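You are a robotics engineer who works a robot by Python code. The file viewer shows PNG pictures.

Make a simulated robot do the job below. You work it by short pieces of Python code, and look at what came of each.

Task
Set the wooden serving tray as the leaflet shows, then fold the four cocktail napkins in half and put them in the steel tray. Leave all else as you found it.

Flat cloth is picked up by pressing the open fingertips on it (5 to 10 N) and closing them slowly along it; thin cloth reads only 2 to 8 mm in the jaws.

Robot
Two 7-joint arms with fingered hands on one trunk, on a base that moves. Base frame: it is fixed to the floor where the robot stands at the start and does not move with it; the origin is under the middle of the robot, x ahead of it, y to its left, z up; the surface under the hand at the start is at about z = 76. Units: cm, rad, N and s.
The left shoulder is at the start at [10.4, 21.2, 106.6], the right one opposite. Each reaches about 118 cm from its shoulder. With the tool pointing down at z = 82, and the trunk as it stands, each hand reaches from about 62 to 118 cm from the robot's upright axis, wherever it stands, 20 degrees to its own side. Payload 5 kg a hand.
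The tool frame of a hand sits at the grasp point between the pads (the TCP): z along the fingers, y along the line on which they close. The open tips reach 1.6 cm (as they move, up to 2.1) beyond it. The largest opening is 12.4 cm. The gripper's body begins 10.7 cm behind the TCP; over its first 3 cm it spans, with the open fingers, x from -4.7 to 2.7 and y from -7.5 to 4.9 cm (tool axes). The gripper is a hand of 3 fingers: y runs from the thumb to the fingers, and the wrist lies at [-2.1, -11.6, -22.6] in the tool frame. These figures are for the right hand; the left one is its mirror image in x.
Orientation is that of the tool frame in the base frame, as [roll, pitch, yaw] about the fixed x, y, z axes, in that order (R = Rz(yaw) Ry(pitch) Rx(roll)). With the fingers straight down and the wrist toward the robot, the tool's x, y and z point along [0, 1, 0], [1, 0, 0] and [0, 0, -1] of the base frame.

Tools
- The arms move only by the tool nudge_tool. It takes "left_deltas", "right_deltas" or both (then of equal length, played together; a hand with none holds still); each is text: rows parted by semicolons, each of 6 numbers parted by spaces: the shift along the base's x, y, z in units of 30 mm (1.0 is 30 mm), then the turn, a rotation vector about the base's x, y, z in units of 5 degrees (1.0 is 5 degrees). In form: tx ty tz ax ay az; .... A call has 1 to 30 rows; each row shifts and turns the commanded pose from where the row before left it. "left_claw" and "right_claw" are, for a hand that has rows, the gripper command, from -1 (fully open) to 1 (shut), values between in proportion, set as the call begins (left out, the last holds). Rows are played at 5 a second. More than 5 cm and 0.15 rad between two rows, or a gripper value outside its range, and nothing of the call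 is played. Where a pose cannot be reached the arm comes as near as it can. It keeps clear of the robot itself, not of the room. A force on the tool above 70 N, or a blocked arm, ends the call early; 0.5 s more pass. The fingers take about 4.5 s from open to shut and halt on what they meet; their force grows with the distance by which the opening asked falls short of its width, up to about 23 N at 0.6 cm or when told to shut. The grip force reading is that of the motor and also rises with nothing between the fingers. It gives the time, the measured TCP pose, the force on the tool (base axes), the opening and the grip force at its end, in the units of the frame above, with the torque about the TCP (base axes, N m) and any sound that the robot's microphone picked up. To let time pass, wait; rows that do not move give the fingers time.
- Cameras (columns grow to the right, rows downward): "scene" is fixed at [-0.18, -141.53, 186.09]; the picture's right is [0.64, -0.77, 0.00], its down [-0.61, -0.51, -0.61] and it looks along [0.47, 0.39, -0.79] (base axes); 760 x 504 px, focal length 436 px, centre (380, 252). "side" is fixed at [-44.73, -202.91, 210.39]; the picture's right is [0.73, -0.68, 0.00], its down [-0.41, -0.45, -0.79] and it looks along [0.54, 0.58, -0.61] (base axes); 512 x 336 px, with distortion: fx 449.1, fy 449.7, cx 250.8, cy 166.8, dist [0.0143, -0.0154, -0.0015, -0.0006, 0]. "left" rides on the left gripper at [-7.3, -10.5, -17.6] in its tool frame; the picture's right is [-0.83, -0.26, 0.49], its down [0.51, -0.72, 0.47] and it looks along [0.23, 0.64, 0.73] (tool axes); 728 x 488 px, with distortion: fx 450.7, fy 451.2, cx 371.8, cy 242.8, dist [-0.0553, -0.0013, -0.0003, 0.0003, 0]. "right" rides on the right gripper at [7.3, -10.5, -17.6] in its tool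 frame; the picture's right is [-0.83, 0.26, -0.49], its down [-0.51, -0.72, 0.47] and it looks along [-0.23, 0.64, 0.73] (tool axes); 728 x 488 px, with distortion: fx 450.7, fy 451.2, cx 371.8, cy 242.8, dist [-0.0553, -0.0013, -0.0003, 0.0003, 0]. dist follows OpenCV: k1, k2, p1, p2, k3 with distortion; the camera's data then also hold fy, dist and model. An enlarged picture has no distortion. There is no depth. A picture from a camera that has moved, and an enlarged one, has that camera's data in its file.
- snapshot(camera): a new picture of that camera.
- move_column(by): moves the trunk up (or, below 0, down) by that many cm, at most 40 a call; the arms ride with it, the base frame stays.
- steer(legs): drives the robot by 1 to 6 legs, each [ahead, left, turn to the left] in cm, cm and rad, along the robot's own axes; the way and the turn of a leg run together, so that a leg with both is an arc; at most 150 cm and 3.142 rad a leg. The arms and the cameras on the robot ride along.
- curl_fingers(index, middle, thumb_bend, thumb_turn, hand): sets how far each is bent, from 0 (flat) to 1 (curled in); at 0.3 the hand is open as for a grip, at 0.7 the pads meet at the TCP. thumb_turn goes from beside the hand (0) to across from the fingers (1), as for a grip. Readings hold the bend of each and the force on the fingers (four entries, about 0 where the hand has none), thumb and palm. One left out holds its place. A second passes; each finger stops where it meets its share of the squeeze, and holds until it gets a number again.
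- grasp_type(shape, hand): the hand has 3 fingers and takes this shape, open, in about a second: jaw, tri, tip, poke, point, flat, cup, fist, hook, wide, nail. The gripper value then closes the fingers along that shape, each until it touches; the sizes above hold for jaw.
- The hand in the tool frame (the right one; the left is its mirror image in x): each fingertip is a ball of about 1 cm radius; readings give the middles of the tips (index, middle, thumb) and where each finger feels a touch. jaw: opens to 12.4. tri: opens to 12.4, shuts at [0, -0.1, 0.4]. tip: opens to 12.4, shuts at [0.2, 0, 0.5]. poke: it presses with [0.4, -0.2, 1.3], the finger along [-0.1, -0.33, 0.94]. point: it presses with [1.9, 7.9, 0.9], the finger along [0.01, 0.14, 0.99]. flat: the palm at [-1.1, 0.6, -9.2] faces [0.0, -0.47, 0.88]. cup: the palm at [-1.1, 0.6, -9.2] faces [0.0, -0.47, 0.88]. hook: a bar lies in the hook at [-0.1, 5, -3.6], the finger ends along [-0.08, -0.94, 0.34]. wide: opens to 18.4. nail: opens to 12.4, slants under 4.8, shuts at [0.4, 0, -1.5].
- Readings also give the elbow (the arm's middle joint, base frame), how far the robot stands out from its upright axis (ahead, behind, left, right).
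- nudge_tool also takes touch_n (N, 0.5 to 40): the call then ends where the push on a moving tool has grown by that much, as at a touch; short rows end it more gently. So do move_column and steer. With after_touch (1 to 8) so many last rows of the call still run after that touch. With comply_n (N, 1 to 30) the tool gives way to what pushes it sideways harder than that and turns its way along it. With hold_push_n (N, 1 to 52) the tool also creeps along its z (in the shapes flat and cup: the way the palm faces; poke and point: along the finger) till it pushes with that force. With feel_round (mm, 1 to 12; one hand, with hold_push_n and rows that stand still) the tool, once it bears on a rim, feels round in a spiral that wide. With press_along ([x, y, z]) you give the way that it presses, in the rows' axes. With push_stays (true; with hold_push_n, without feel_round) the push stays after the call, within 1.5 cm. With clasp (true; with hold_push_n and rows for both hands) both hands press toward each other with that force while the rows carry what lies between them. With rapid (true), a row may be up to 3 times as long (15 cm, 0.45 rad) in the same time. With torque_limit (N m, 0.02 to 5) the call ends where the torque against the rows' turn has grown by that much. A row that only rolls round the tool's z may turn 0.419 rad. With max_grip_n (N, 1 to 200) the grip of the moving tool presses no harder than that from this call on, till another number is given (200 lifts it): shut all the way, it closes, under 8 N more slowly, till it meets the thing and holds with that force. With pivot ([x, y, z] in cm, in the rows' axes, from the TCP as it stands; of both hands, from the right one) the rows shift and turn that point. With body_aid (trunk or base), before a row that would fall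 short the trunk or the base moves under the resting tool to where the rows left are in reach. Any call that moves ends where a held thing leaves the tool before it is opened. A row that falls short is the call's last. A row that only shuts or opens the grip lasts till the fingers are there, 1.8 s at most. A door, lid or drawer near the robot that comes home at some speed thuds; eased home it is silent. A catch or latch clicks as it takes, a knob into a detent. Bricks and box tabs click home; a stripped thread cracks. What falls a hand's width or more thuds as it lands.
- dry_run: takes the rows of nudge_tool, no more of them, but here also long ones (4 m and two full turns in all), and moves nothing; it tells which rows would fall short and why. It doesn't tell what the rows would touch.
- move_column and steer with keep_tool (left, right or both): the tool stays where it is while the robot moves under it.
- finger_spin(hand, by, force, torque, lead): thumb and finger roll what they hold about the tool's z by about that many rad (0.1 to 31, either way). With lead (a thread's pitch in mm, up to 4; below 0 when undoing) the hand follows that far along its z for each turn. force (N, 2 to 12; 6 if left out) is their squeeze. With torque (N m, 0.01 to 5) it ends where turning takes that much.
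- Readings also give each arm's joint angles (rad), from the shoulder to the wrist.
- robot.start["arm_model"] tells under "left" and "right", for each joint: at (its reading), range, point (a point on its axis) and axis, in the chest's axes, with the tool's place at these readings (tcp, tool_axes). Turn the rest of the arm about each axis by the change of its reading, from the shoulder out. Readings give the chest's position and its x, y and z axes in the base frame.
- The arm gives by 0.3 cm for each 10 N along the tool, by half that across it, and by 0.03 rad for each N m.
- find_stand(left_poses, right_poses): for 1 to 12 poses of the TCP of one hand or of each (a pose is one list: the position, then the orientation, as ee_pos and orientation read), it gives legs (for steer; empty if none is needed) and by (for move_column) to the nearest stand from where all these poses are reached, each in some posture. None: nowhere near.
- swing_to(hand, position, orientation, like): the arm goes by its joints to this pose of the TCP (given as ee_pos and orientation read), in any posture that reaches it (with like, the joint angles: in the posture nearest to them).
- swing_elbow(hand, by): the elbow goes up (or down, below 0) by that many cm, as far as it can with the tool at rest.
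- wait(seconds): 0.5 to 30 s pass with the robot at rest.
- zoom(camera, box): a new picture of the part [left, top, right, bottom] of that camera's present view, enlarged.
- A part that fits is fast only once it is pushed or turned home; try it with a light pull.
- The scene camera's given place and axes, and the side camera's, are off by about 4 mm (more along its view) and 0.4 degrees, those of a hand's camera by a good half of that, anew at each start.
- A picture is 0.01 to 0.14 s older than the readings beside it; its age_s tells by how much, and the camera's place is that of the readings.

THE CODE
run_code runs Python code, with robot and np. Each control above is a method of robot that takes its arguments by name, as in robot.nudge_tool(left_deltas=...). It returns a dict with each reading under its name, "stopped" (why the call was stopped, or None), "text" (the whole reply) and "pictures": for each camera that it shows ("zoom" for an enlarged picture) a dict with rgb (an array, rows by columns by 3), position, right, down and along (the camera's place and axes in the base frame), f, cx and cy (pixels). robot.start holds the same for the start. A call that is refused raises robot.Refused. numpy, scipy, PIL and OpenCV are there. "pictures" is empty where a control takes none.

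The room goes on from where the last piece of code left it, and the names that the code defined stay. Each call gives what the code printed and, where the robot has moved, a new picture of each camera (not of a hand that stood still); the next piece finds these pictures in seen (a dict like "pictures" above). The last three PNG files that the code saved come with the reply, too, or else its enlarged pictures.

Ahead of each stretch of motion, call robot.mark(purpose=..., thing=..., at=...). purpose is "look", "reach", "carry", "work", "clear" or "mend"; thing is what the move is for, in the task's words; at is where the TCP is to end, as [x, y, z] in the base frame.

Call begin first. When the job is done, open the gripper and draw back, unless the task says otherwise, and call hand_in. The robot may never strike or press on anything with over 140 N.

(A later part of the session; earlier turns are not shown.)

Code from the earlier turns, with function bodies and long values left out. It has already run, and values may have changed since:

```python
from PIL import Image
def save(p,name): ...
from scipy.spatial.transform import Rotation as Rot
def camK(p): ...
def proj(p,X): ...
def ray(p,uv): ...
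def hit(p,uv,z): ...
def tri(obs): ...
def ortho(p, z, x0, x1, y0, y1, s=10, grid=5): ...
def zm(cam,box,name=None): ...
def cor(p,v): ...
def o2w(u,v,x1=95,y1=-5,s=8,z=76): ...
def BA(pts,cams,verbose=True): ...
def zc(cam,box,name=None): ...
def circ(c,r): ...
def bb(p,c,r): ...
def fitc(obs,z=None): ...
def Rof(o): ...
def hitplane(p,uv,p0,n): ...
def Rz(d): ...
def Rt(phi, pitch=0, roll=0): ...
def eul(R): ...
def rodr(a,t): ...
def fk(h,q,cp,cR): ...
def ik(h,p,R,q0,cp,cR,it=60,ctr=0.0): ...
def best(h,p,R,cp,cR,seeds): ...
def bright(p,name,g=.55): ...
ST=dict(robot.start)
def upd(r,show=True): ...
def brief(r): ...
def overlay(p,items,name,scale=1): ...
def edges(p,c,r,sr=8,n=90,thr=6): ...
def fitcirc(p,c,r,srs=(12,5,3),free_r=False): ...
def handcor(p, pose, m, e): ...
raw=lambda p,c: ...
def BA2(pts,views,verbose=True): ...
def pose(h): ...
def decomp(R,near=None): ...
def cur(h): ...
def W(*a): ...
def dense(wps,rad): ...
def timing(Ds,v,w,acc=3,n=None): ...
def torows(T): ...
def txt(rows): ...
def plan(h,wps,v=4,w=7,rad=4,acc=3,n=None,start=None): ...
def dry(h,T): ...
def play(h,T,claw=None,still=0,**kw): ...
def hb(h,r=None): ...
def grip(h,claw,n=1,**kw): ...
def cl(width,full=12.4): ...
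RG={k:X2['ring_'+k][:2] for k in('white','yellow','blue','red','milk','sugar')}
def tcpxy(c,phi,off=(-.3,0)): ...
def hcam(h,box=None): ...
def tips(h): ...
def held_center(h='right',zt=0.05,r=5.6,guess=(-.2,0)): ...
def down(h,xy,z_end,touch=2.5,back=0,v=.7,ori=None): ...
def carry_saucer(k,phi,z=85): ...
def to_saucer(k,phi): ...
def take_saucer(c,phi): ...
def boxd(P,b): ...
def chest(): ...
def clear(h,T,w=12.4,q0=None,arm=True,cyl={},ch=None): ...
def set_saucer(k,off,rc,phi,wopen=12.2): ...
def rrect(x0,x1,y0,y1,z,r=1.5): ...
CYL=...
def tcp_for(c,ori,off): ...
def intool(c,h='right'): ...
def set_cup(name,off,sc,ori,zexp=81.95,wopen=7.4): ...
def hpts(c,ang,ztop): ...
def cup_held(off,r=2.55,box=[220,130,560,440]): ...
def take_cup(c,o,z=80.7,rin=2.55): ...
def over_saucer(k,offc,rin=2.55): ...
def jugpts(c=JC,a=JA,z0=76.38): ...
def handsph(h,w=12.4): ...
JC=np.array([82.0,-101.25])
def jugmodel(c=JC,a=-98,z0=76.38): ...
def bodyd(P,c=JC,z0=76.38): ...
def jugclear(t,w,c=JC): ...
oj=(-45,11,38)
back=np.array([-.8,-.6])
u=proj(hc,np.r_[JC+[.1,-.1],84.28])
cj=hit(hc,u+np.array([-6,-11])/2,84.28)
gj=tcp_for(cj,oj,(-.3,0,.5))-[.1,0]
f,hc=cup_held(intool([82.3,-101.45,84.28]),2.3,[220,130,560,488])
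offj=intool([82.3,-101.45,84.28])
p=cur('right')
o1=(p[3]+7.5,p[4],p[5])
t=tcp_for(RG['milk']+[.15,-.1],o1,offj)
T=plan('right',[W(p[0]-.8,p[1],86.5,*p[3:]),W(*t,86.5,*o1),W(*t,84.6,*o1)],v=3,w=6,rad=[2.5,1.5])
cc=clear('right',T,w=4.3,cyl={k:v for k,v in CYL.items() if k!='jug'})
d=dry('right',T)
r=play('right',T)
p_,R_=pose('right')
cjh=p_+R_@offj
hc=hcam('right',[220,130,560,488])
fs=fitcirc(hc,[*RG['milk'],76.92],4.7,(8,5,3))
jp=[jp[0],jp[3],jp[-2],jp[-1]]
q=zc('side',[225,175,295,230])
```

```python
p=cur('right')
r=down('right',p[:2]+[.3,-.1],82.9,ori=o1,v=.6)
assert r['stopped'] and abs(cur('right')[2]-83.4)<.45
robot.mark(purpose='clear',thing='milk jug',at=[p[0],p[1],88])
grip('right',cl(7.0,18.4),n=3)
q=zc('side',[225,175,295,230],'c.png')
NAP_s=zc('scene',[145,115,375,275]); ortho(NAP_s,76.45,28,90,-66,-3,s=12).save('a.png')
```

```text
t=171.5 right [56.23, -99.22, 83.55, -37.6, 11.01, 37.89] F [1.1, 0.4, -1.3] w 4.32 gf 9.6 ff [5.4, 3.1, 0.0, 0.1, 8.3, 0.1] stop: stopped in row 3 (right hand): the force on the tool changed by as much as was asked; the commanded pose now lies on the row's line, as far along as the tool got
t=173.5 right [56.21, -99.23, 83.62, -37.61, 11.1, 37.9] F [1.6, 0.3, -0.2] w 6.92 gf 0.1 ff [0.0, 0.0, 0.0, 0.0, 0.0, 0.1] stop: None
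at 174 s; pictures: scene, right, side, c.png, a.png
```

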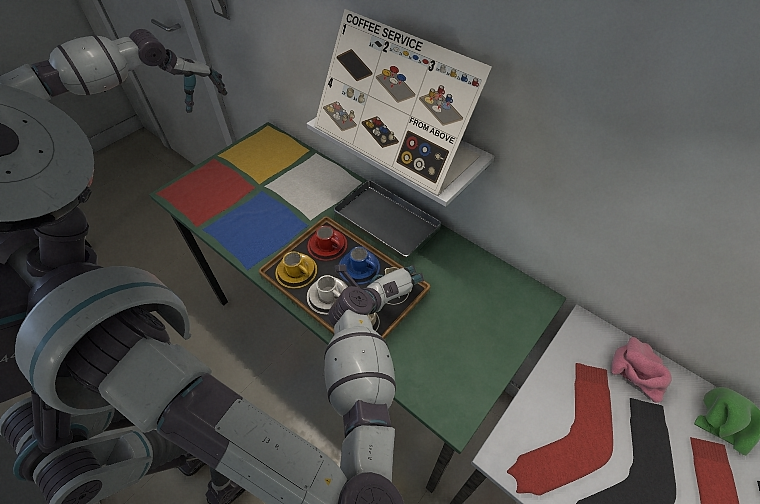

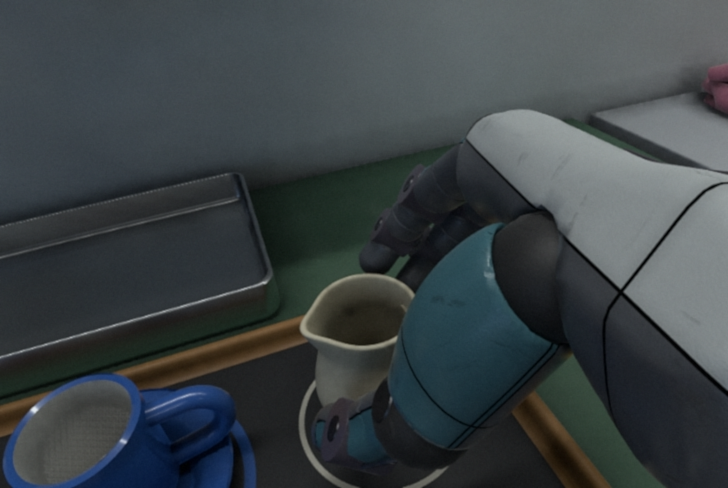

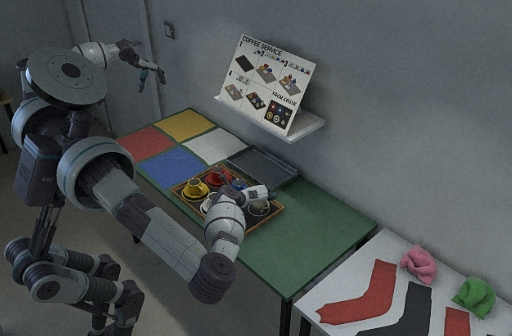

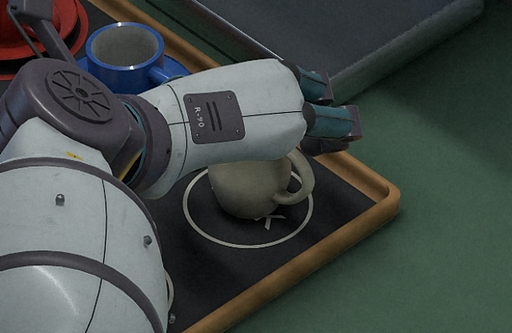

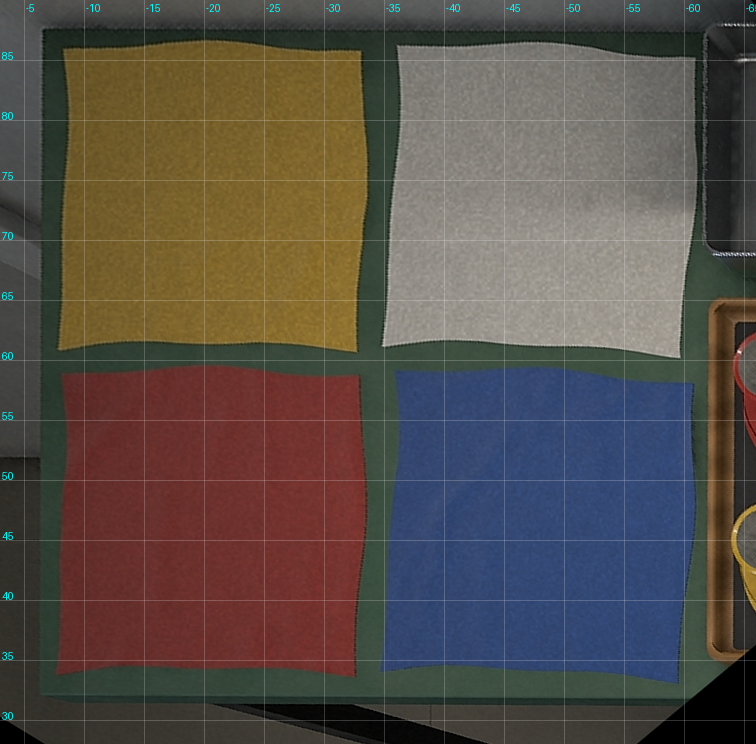

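```python
NC={'yellow':[(86.0,-8.25),(85.75,-33.2),(60.85,-7.85),(60.65,-32.75)],'white':[(86.25,-36.1),(85.25,-61.0),(61.1,-34.8),(60.15,-59.75)],
    'red':[(58.85,-8.1),(58.7,-32.9),(33.75,-7.7),(33.6,-32.7)],'blue':[(59.0,-36.0),(58.0,-60.8),(34.1,-34.75),(33.1,-59.6)]}
NP={}
for k,c in NC.items():
    c=np.array(c); m=c.mean(0)+[.25,-.15]; d=(c[0]+c[2]-c[1]-c[3]); NP[k]=(m[0],m[1],np.degrees(np.arctan2(-d[0],d[1])))
print(NP)
HS=9.5; HY=7
def both(c,hs=None,hy=None):
    # c = x,y,z,yaw,pitch of the middle between the hands
    hs=HS if hs is None else hs; hy=HY if hy is None else hy
    Rb=Rz(c[3])@Rot.from_euler('y',-c[4],degrees=True).as_matrix(); o={}
    for h,s in(('left',1),('right',-1)):
        o[h]=np.r_[np.array(c[:3])+Rb@[0,s*hs,0],decomp(Rb@Rt(-s*hy))]
    return o
def plan2(wps,v=3.5,w=7,rad=4,acc=3,start=None,n=None):
    Ds=[dense([cur(h) if start is None else start[h]]+[x[h] for x in wps],rad) for h in('left','right')]
    a,b=timing(Ds,v,w,acc,n); return {'left':a,'right':b}
def dry2(T):
    n=len(T['left']); ix=np.unique(np.linspace(0,n-1,min(n,31)).round().astype(int))
    return robot.dry_run(left_deltas=txt(torows(T['left'][ix])),right_deltas=txt(torows(T['right'][ix])))['text']
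def play2(T,claw=None,still=0,**kw):
    rows={h:np.r_[torows(T[h]),np.zeros((still,6))] for h in T}
    for i in range(0,len(rows['left']),30):
        a={h+'_deltas':txt(rows[h][i:i+30]) for h in T}
        if claw is not None: a.update({h+'_claw':float(claw) for h in T})
        r=upd(robot.nudge_tool(**a,**kw),False)
        if r['stopped']: break
    hb('left'); hb('right',r); return r
CYL['jug']=(56,-99.1,3.1,84.9); CYL['jh']=(56,-103.5,1.5,84.3)
TY=-80.0
def napkin_wps(k):
    x,y,a=NP[k]
    return [both((x,y,84,a,0)),both((x,y,78,a,0)),both((x,y,91,a,30)),both((max(x,74),-50,92.5,0,38)),both((81,TY,92.5,0,38)),both((81.5,TY,88.5,0,38)),both((72.7,TY,79.3,0,25)),both((68,TY,86,0,25)),both((60,-55,88,0,10))]
p=cur('right'); pl0=cur('left')
up={'left':pl0,'right':W(p[0]-2,p[1]-1,90,*p[3:])}
for k in('white','blue','yellow','red'):
    wp=[up,{'left':W(55,-20,92,-5),'right':W(52,-70,92,7)}]+napkin_wps(k)
    T={h:np.array([cur(h)]+[x[h] for x in wp]) for h in('left','right')}
    print(k,dry2(T)[:700]); print()
```

```text
{'yellow': (np.float64(73.5625), np.float64(-20.6625), np.float64(-0.5171996083384491)), 'white': (np.float64(73.4375), np.float64(-48.06249999999999), np.float64(-2.2401170598244757)), 'red': (np.float64(46.475), np.float64(-20.5), np.float64(-0.34515112316411356)), 'blue': (np.float64(46.3), np.float64(-47.9375), np.float64(-2.3067399620431526))}
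white every row is in reach
left fingertips at the last pose, as now bent (base frame): [[66.9, -47.3, 88.8], [67.3, -44.8, 88.8], [53.0, -44.6, 86.6]]
right fingertips at the last pose, as now bent (base frame): [[64.4, -63.1, 88.2], [64.6, -65.6, 88.3], [55.6, -65.1, 86.9]]

blue every row is in reach
left fingertips at the last pose, as now bent (base frame): [[66.9, -47.3, 88.8], [67.3, -44.8, 88.8], [53.0, -44.6, 86.6]]
right fingertips at the last pose, as now bent (base frame): [[64.4, -63.1, 88.2], [64.6, -65.6, 88.3], [55.6, -65.1, 86.9]]

yellow every row is in reach
left fingertips at the last pose, as now bent (base frame): [[66.9, -47.3, 88.8], [67.3, -44.8, 88.8], [53.0, -44.6, 86.6]]
right fingertips at the last pose, as now bent (base frame): [[64.4, -63.1, 88.2], [64.6, -65.6, 88.3], [55.6, -65.1, 86.9]]

red every row is in reach
left fingertips at the last pose, as now bent (base frame): [[66.9, -47.3, 88.8], [67.3, -44.8, 88.8], [53.0, -44.6, 86.6]]
right fingertips at the last pose, as now bent (base frame): [[64.4, -63.1, 88.2], [64.6, -65.6, 88.3], [55.6, -65.1, 86.9]]
at 174 s; pictures: scene, side
```

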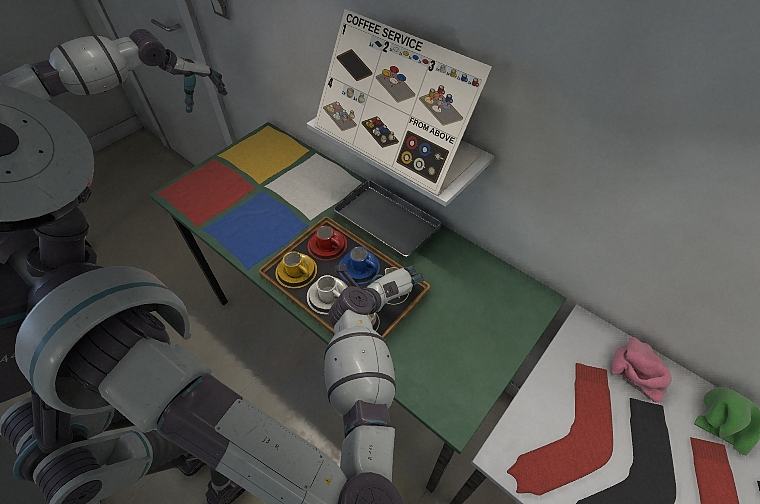

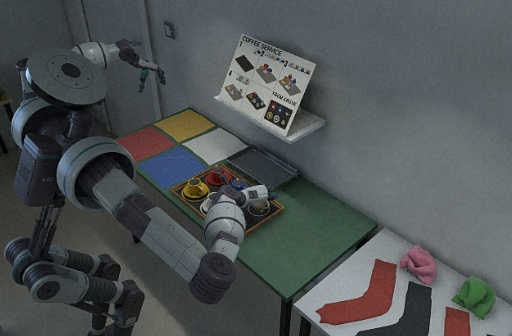

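```python
p=cur('right')
T0=plan('right',[W(p[0]-.2,p[1]-.2,88,*p[3:]),W(53,-95,93,-22,8,24)],v=2.6,w=6,rad=2.5)
for t in T0[:5]: print({k:round(float(v),1) for k,v in jugclear(np.r_[t[0],t[1],t[2]-.55,t[3:]],6.9,np.array([56.3,-99.2])).items() if k in('handle','spout','body')})
x,y,a=NP['blue']; hov=both((x,y,81,a,0)); hi=both((x,y,88,a,0))
mid={'left':W(52,-26,93,-6),'right':W(49,-70,92,3,2,5)}
T=plan2([mid,hi,hov],start={'left':cur('left'),'right':T0[-1]},v=3.6,rad=[8,4])
print(len(T['left']),clear('right',np.r_[T0,T['right']],w=9,cyl=CYL),clear('left',T['left'],w=9,cyl=CYL))
robot.mark(purpose='clear',thing='milk jug',at=list(T0[-1][:3]))
r=play('right',T0)
robot.mark(purpose='reach',thing='blue napkin',at=[hov['right'][0],hov['right'][1],77.9])
upd(robot.grasp_type(shape='jaw',hand='right'),False)
T=plan2([mid,hi,hov],v=3.6,rad=[8,4]); d=dry2(T); print(d[:100]); assert d.startswith('every')
r=play2(T,claw=cl(5.0))
print(tips('left').round(2),tips('right').round(2),ST['left_elbow'],ST['right_elbow'])
q=zc('scene',[255,205,440,360],'a.png')
q=zc('scene',[170,150,330,280],'b.png')
```

```text
{'handle': 2.1, 'spout': 2.6, 'body': 1.0}
{'handle': 2.0, 'spout': 2.4, 'body': 1.1}
{'handle': 2.3, 'spout': 2.5, 'body': 1.3}
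{'handle': 3.6, 'spout': 3.9, 'body': 2.6}
{'handle': 4.9, 'spout': 5.4, 'body': 3.9}
16 {'jug': (1.1, 0, 2), 'sugar': (3.5, 0, 3), 'bh': (4.4, 0, 2), 'jh': (1.4, 0, 7), 'jmargin': 0.13, 'ikerr': 0.0} {'jmargin': 0.19, 'ikerr': 0.0}
t=175.4 right [52.93, -95.04, 92.92, -22.01, 8.01, 23.79] F [0.6, 0.3, -0.3] w 6.92 gf 0.0 ff [0.0, 0.0, 0.1, 0.0, 0.0, 0.1] stop: None
every row is in reach
left fingertips at the last pose, as now bent (base frame): [[53.5, -40.5, 80.
t=179.8 left [46.69, -38.51, 80.96, -9.21, 0.21, 0.0] F [-0.3, 0.1, 0.0] w 4.92 gf 0.1 ff [0.0, 0.0, 0.1, 0.0, 0.0, 0.1] stop: None
t=179.8 right [45.95, -57.42, 81.01, 4.48, 0.02, 0.23] F [0.4, 0.2, -0.2] w 4.96 gf 0.1 ff [0.0, 0.1, 0.0, 0.0, 0.0, 0.0] stop: None
[[ 50.05 -39.9   80.47]
 [ 50.38 -37.61  80.4 ]
 [ 43.12 -38.    80.55]] [[ 49.19 -56.29  80.5 ]
 [ 49.49 -58.67  80.64]
 [ 42.38 -57.7   80.62]] [10.29, -0.8, 117.18] [32.3, -103.4, 92.8]
at 180 s; pictures: scene, right, left, side, a.png, b.png
```

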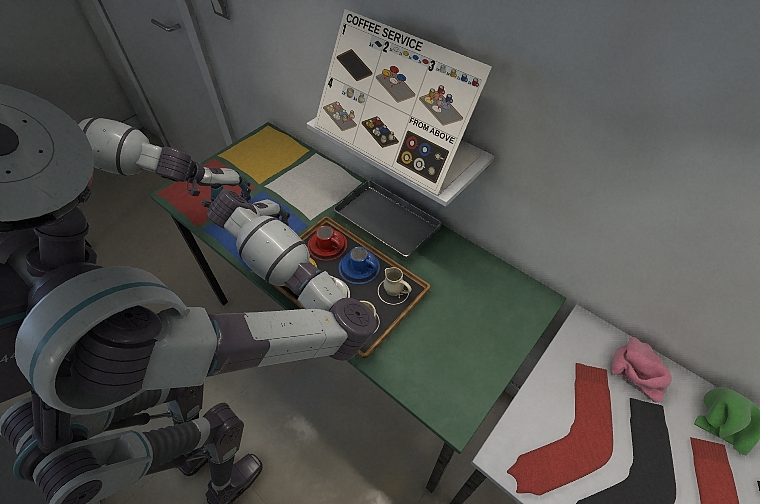

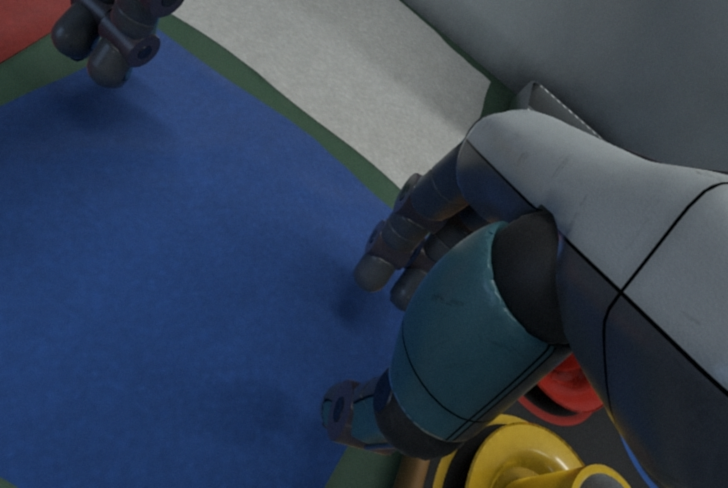

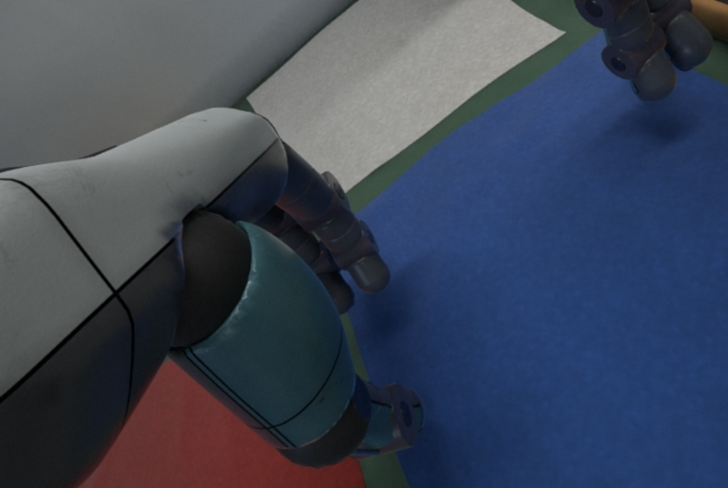

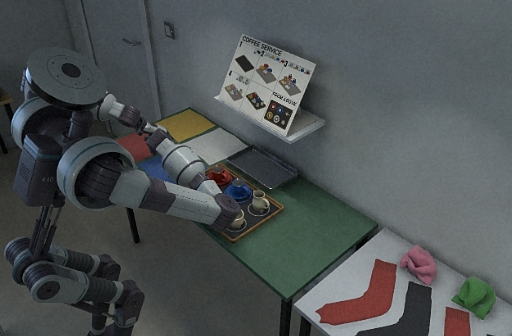

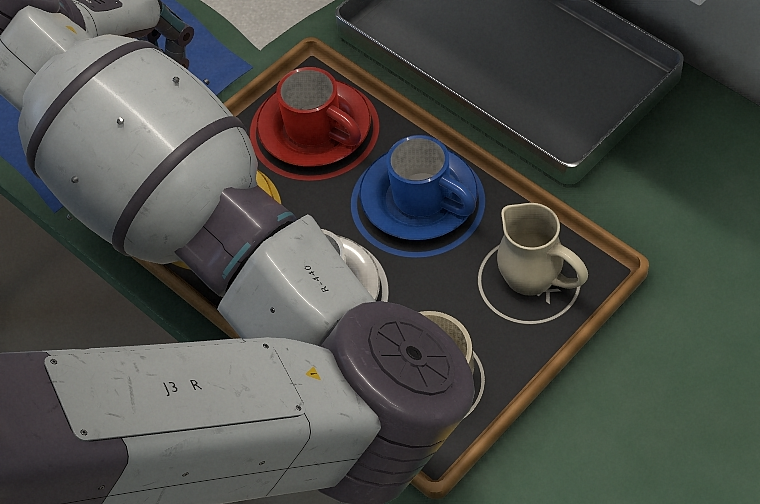

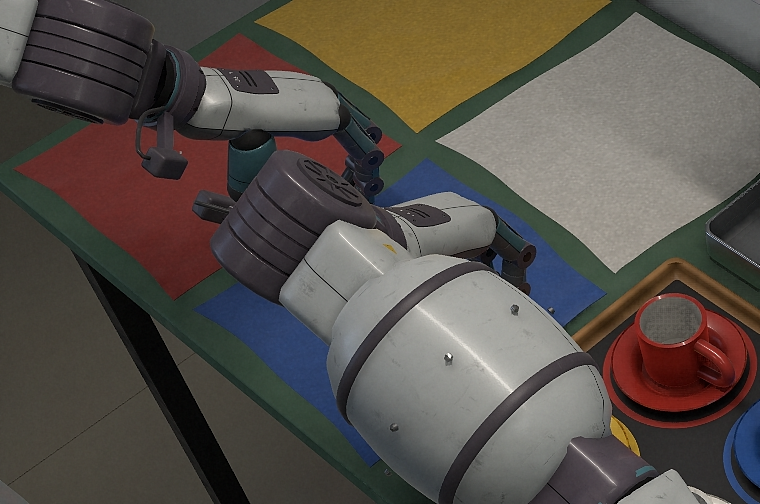

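```python
r=upd(robot.swing_elbow(hand='right',by=17),False); hb('right',r); print(ST['right_elbow'],ST['right_joint angles'],ST['left_joint angles'])
q=zc('scene',[255,205,440,360],'a.png'); q=zc('side',[170,160,290,245],'b.png')
# hand-camera check of the napkin's edges
for h,n in(('left','c.png'),):
    pass
hl=hcam('left'); hr=hcam('right')
I=Image.new('RGB',(1200,720)); 
I.paste(ortho(hl,76.5,28,64,-66,-30,s=16).resize((576,576)),(0,0)); I.paste(ortho(hr,76.5,28,64,-66,-30,s=16).resize((576,576)),(600,0)); I.crop((0,0,1176,576)).save('c.png')
```

```text
t=181.4 right [45.95, -57.37, 80.99, 4.48, 0.09, 0.29] F [0.3, 0.1, -0.2] w 4.96 gf 0.0 ff [0.0, 0.0, 0.1, 0.0, 0.0, 0.1] stop: None
[40.42, -104.0, 109.69] [1.848, 0.401, -1.758, 2.14, 0.595, -1.557, 1.749] [1.89, 1.328, -1.817, 2.288, 0.63, -0.913, 1.138]
at 181 s; pictures: scene, side, a.png, b.png, c.png
```

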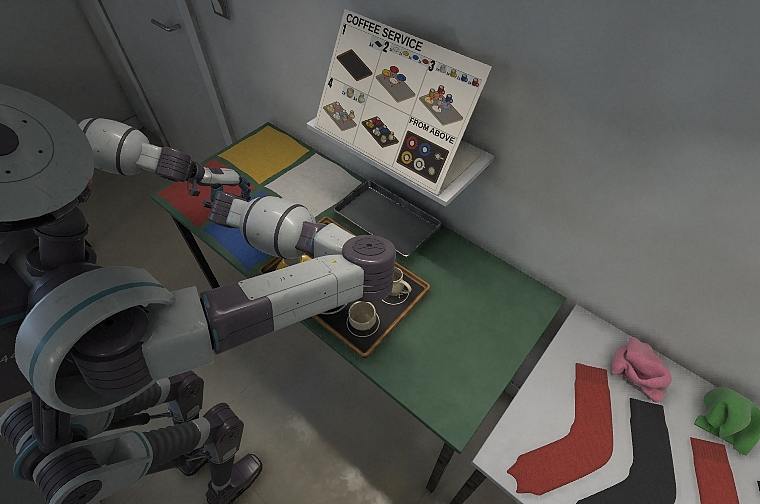

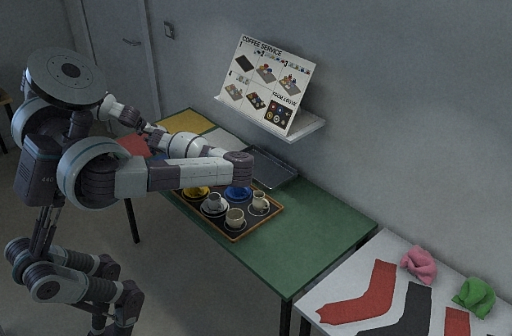

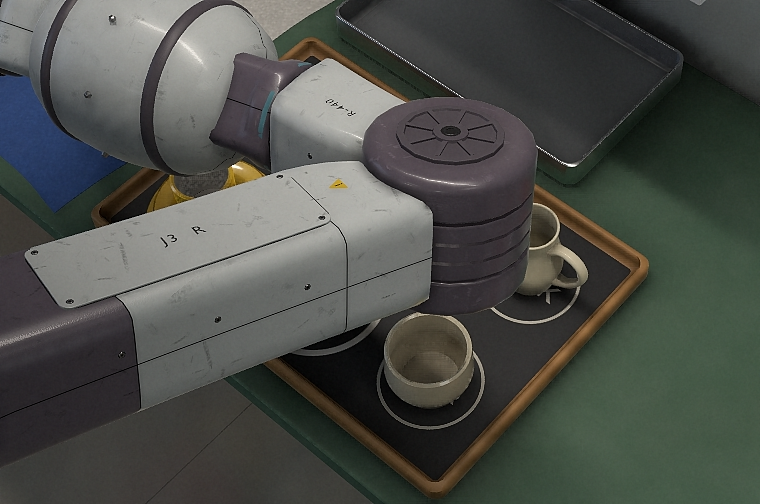

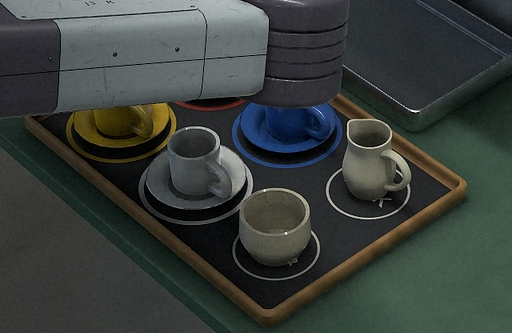

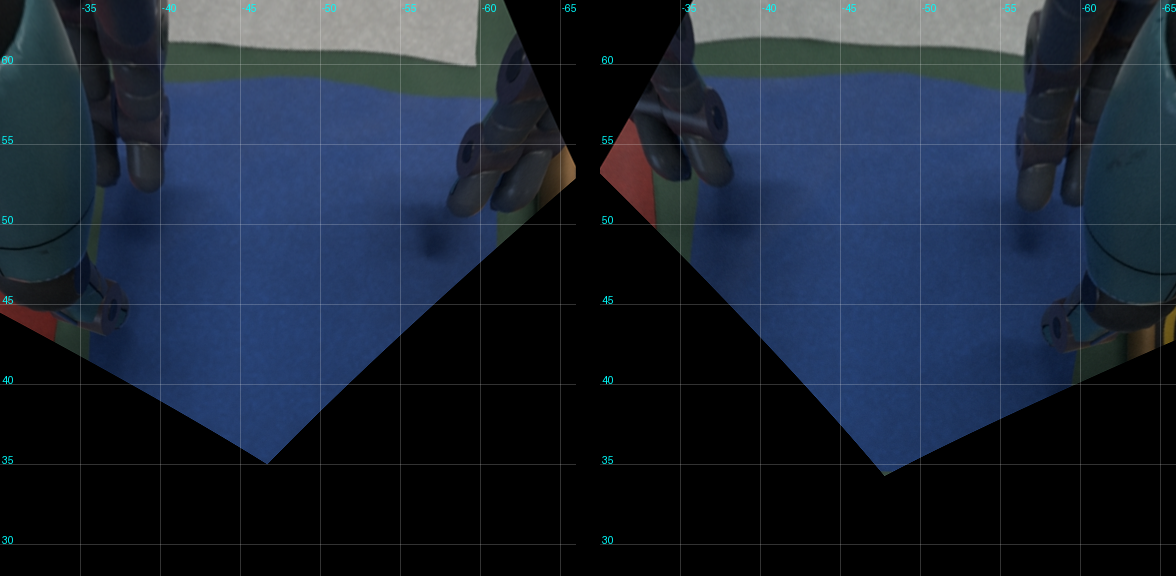

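```python
def still2(n,claw=None,**kw):
    a={h+'_deltas':txt(np.zeros((n,6))) for h in('left','right')}
    if claw is not None: a.update({h+'_claw':float(claw) for h in('left','right')})
    r=upd(robot.nudge_tool(**a,**kw),False); hb('left'); hb('right',r); return r
def touches(h):
    p,R=pose(h); return [np.round(t,2).tolist() if t is not None else None for t in ST.get(h+'_touch',[])]
x,y,a=NP['blue']; lo=both((x,y,78.3,a,0))
lo['left'][0]-=.1; lo['right'][0]+=.05
T=plan2([lo],v=1.2,acc=2); r=play2(T)
robot.mark(purpose='work',thing='blue napkin',at=[lo['right'][0],lo['right'][1],77.9])
r=still2(7,hold_push_n=7,max_grip_n=200)
print(tips('left').round(2),tips('right').round(2),ST['right_elbow'])
print([l for l in r['text'].split('\n') if 'touch' in l or 'mean' in l or not l.startswith(('left_','right_','chest','clock','trunk','robot x','stands'))])
```

```text
t=182.7 left [46.58, -38.4, 78.38, -9.27, -0.21, -0.0] F [0.2, 0.5, 0.0] w 4.92 gf 0.0 ff [0.0, 0.0, 0.0, 0.1, 0.0, 0.0] stop: None
t=182.7 right [46.02, -57.49, 78.34, 4.82, 0.02, -0.11] F [0.5, -0.1, -0.2] w 4.96 gf 0.0 ff [0.0, 0.0, 0.1, 0.0, 0.0, 0.1] stop: None
t=184.3 left [46.59, -38.46, 77.56, -9.27, -0.09, 0.0] F [0.1, 0.1, 6.8] w 4.96 gf 0.0 ff [0.7, 0.1, 0.1, 0.0, 0.0, 0.0] stop: None
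t=184.3 right [46.05, -57.48, 77.78, 4.71, 0.21, 0.11] F [0.5, -0.9, 8.1] w 5.04 gf 0.0 ff [2.3, 0.0, 0.0, 0.1, 1.3, 0.0] stop: None
[[ 49.95 -39.85  77.05]
 [ 50.28 -37.56  76.98]
 [ 43.02 -37.95  77.17]] [[ 49.37 -56.42  77.25]
 [ 49.59 -58.71  77.42]
 [ 42.48 -57.77  77.38]] [40.01, -103.88, 107.89]
['left_mean force: [0.1, 0.56, 3.65]', 'left_touch: [[-1.35, 3.73, 1.62], -, -]', 'right_mean force: [0.42, -0.4, 4.47]', 'right_touch: [[1.29, 3.48, 1.59], -, [0.54, -4.01, 1.57]]', "left joints allow a turn about the tool's z of: [3.84, -1.92]", "right joints allow a turn about the tool's z of: [1.396, -1.396]"]
at 184 s; pictures: scene, right, left, side
```

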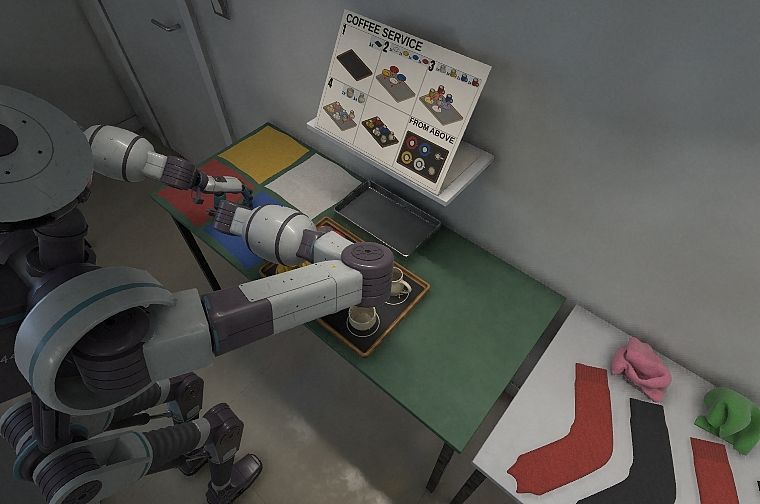

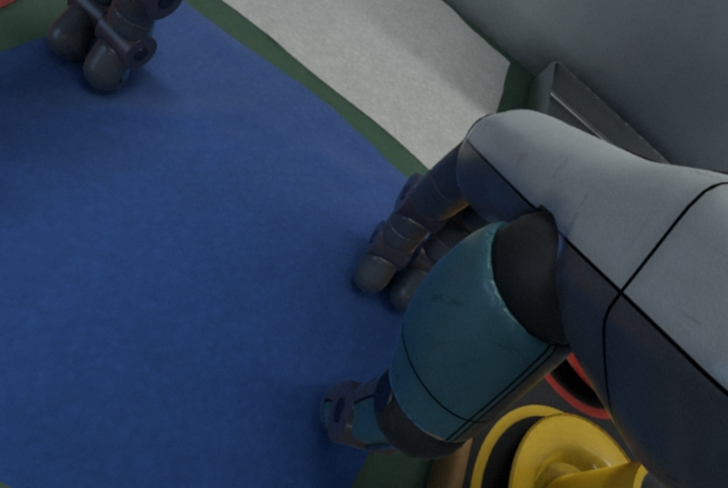

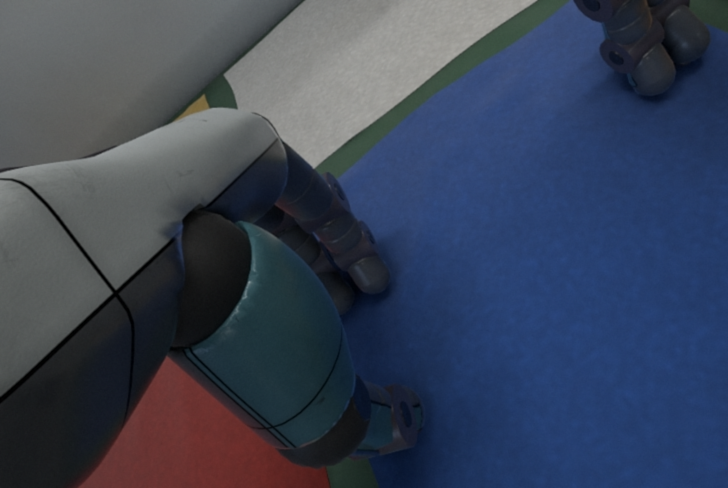

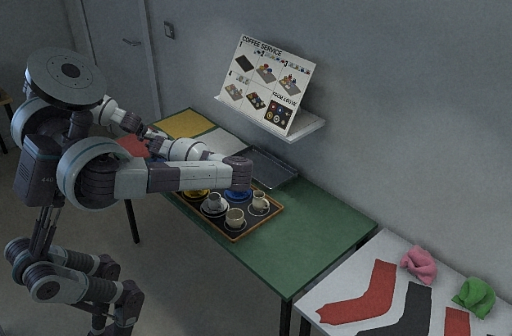

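```python
r=still2(12,claw=1,hold_push_n=7)
print(tips('left').round(2),tips('right').round(2),ST['right_elbow'])
def extra(r): print([l for l in r['text'].split('\n') if 'touch' in l or 'mean' in l or not l.startswith(('left_','right_','chest','clock','trunk','robot x','stands','left j','right j'))])
extra(r)
q=zc('scene',[170,150,330,280],'a.png')
```

```text
t=191.4 left [46.51, -38.45, 77.42, -9.38, 0.21, -0.11] F [-2.3, 0.9, 9.4] w 0.12 gf 22.9 ff [4.1, 0.0, 0.0, 0.1, 0.0, 0.1] stop: None
t=191.4 right [45.91, -57.46, 77.75, 4.82, 0.09, 0.0] F [-0.6, 1.6, 6.6] w 0.0 gf 22.7 ff [0.1, 0.0, 0.0, 0.0, 2.0, 0.0] stop: None
[[ 48.72 -39.81  77.13]
 [ 46.04 -36.91  77.45]
 [ 47.03 -38.78  77.37]] [[ 47.25 -56.5   77.45]
 [ 46.25 -59.08  77.24]
 [ 45.46 -57.32  77.51]] [39.91, -103.9, 107.69]
['left_mean force: [-1.66, 0.59, 6.77]', 'left_touch: [[-1.36, 2.36, 1.53], -, -]', 'right_mean force: [-0.77, 1.41, 7.04]', 'right_touch: [-, -, [0.73, -0.99, 1.57]]']
at 191 s; pictures: scene, right, left, side, a.png
```

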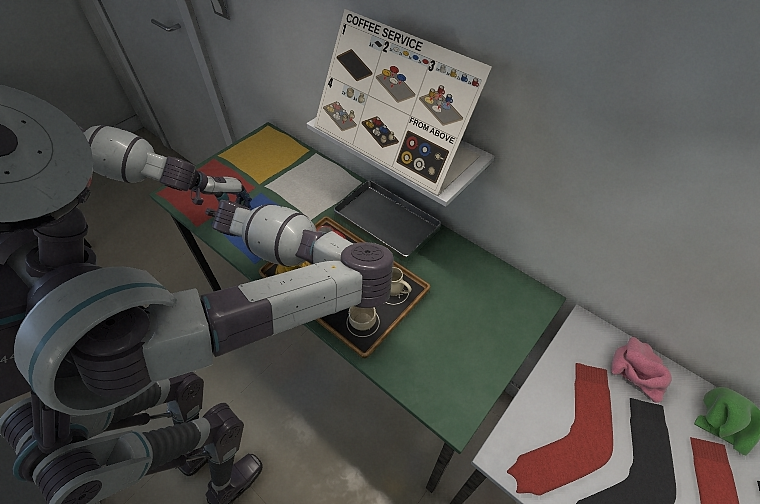

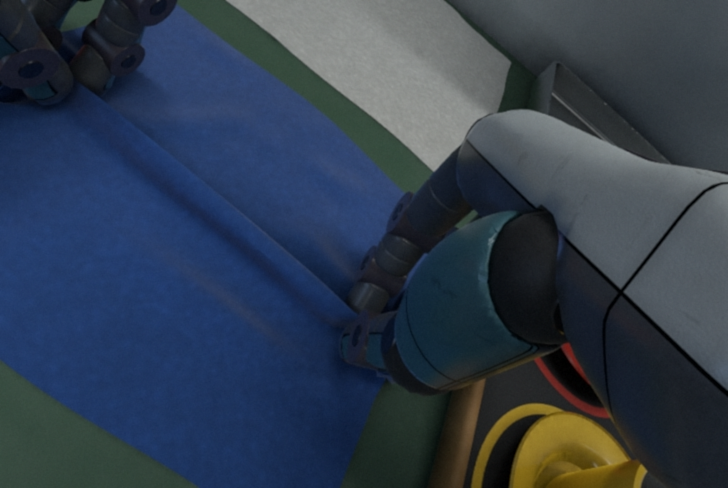

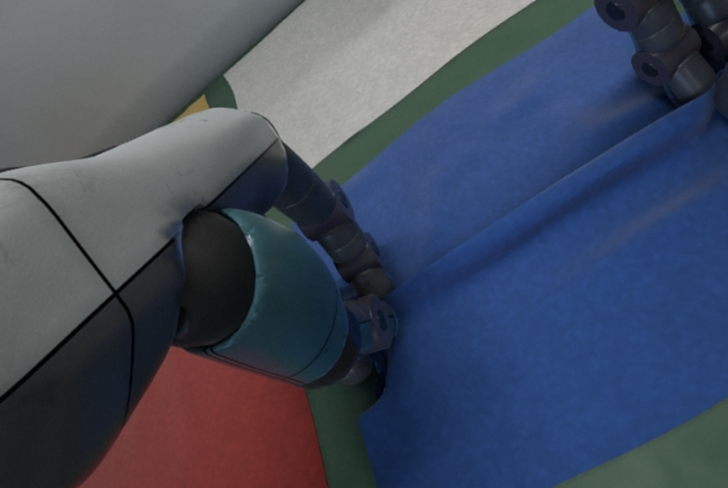

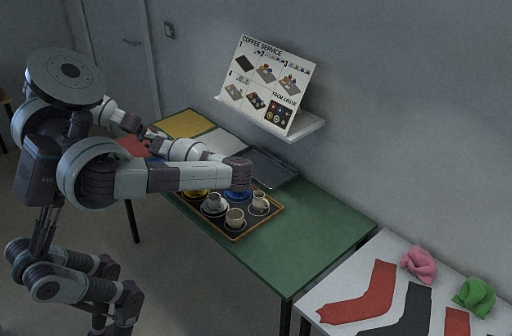

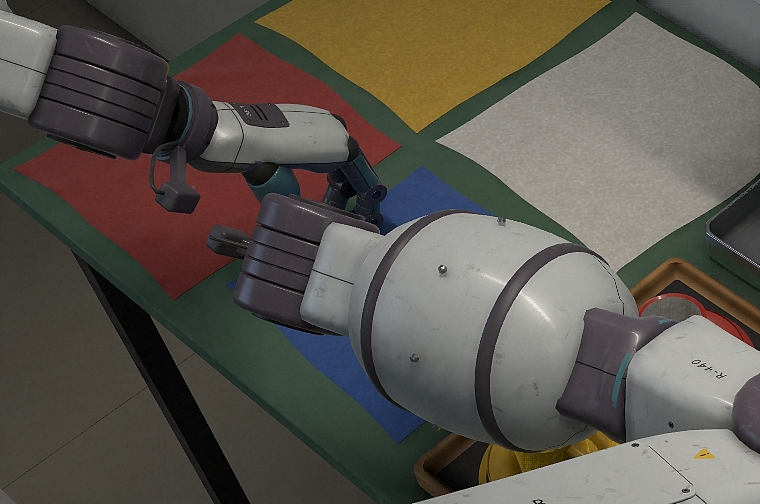

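```python
def two(a,b,name,g=.6):
    A=(255*(np.asarray(a['rgb'])/255.)**g).astype(np.uint8); B=(255*(np.asarray(b['rgb'])/255.)**g).astype(np.uint8)
    H=max(A.shape[0],B.shape[0]); I=np.zeros((H,A.shape[1]+B.shape[1],3),np.uint8); I[:A.shape[0],:A.shape[1]]=A; I[:B.shape[0],A.shape[1]:]=B; Image.fromarray(I).save(name)
two(hcam('left',[280,220,520,440]),hcam('right',[0,0,210,160]),'a.png')
two(hcam('left',[530,0,728,170]),hcam('right',[240,220,480,420]),'b.png')
hl=hcam('left'); hr=hcam('right')
I=Image.new('RGB',(1176,576)); I.paste(ortho(hl,76.5,28,64,-66,-30,s=16),(0,0)); I.paste(ortho(hr,76.5,28,64,-66,-30,s=16),(600,0)); I.point(lambda v:255*(v/255)**.7).save('c.png')
print(ST['left_fingertips'],ST['right_fingertips'],ST['left_bend'],ST['right_bend'])
```

```text
[[-0.98, 2.4, 0.3], [1.44, -0.71, -0.04], [-0.24, 0.57, 0.05]] [[0.84, 1.42, 0.3], [-1.64, 0.2, 0.51], [0.18, -0.44, 0.24]] [0.62, 0.74, 0.7, 1.0] [0.69, 0.71, 0.7, 1.0]
at 191 s; pictures: a.png, b.png, c.png
```

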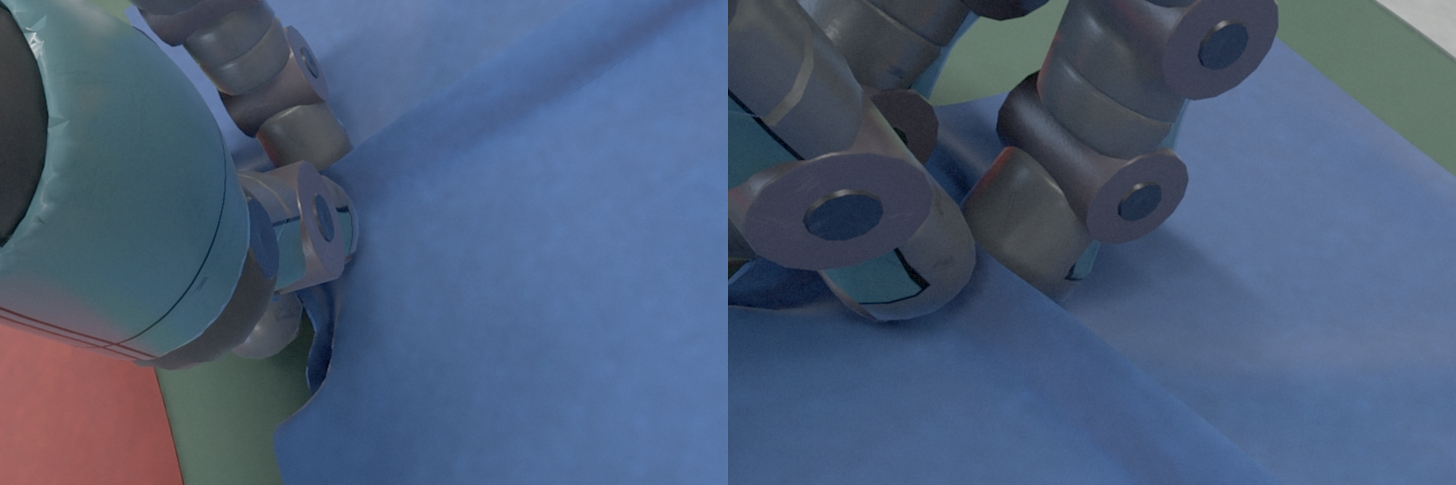

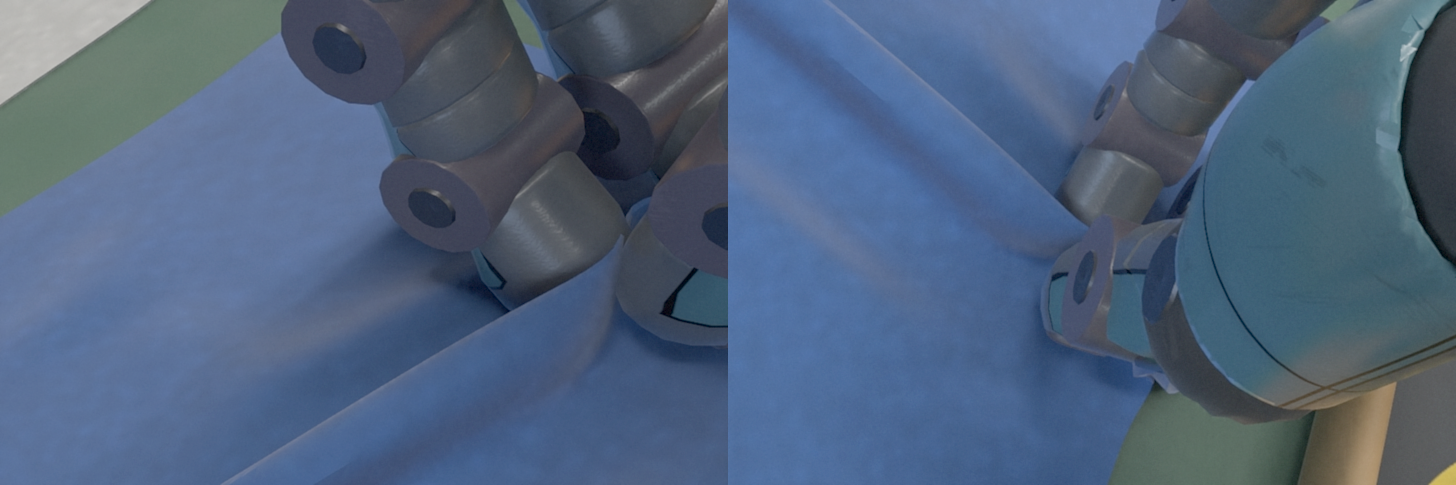

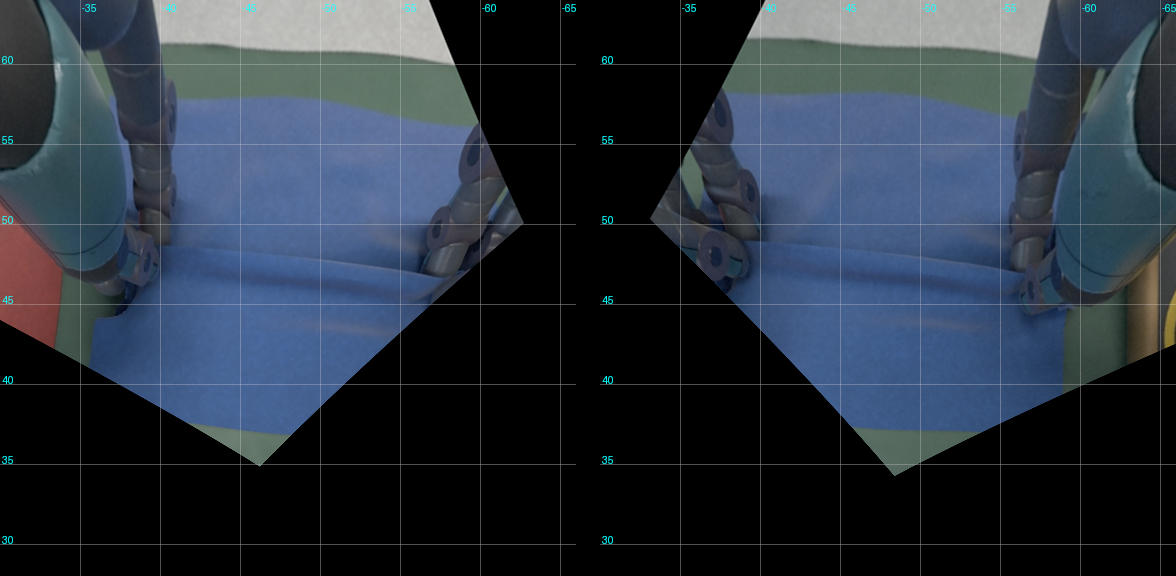

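```python
def rigid(c0,c1,base):
    # move both hands as one body from middle pose c0 to c1
    Rm=lambda c: Rz(c[3])@Rot.from_euler('y',-c[4],degrees=True).as_matrix()
    Q=Rm(c1)@Rm(c0).T
    return {h:np.r_[np.array(c1[:3])+Q@(base[h][:3]-np.array(c0[:3])),decomp(Q@Rt(*base[h][3:]))] for h in base}
def mid(): return (cur('left')[:3]+cur('right')[:3])/2
base={h:cur(h) for h in('left','right')}; m=mid(); c0=(m[0],m[1],m[2],-4.0,0)
G=lambda *c: rigid(c0,c,base)
robot.mark(purpose='work',thing='blue napkin',at=[48,-57.5,91.5])
T=plan2([G(m[0],m[1],82,-4,0),G(m[0]+.5,m[1],88,-3,8),G(m[0]+2.5,m[1],91.5,-2,15)],v=1.5,w=4,rad=2)
print(clear('right',T['right'],w=0,cyl=CYL)); d=dry2(T); print(d[:60]); assert d.startswith('every')
r=play2(T); extra(r); print(ST['left_fingertips'],ST['right_fingertips'],ST['right_elbow'])
q=zc('scene',[170,140,330,280],'a.png'); q=zc('side',[100,100,230,200],'b.png')
```

```text
{'jmargin': 0.27, 'ikerr': 0.0}
every row is in reach
left fingertips at the last pose, as n
t=194.2 left [48.8, -38.44, 90.87, -7.5, 14.64, 1.6] F [-0.2, -0.5, -0.3] w 0.08 gf 23.0 ff [0.0, 0.0, 0.1, 0.0, 0.1, 0.0] stop: None
t=194.2 right [48.74, -57.51, 91.43, 7.22, 14.92, -2.61] F [1.1, 1.2, 0.0] w 0.0 gf 23.2 ff [0.0, 0.0, 0.0, 0.0, 0.0, 0.0] stop: None
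[]
[[-0.95, 2.34, 0.39], [1.44, -0.71, -0.04], [-0.31, 0.78, -0.11]] [[0.84, 1.42, 0.3], [-1.64, 0.2, 0.51], [0.18, -0.44, 0.24]] [41.6, -103.7, 115.21]
at 195 s; pictures: scene, right, left, side, a.png, b.png
```

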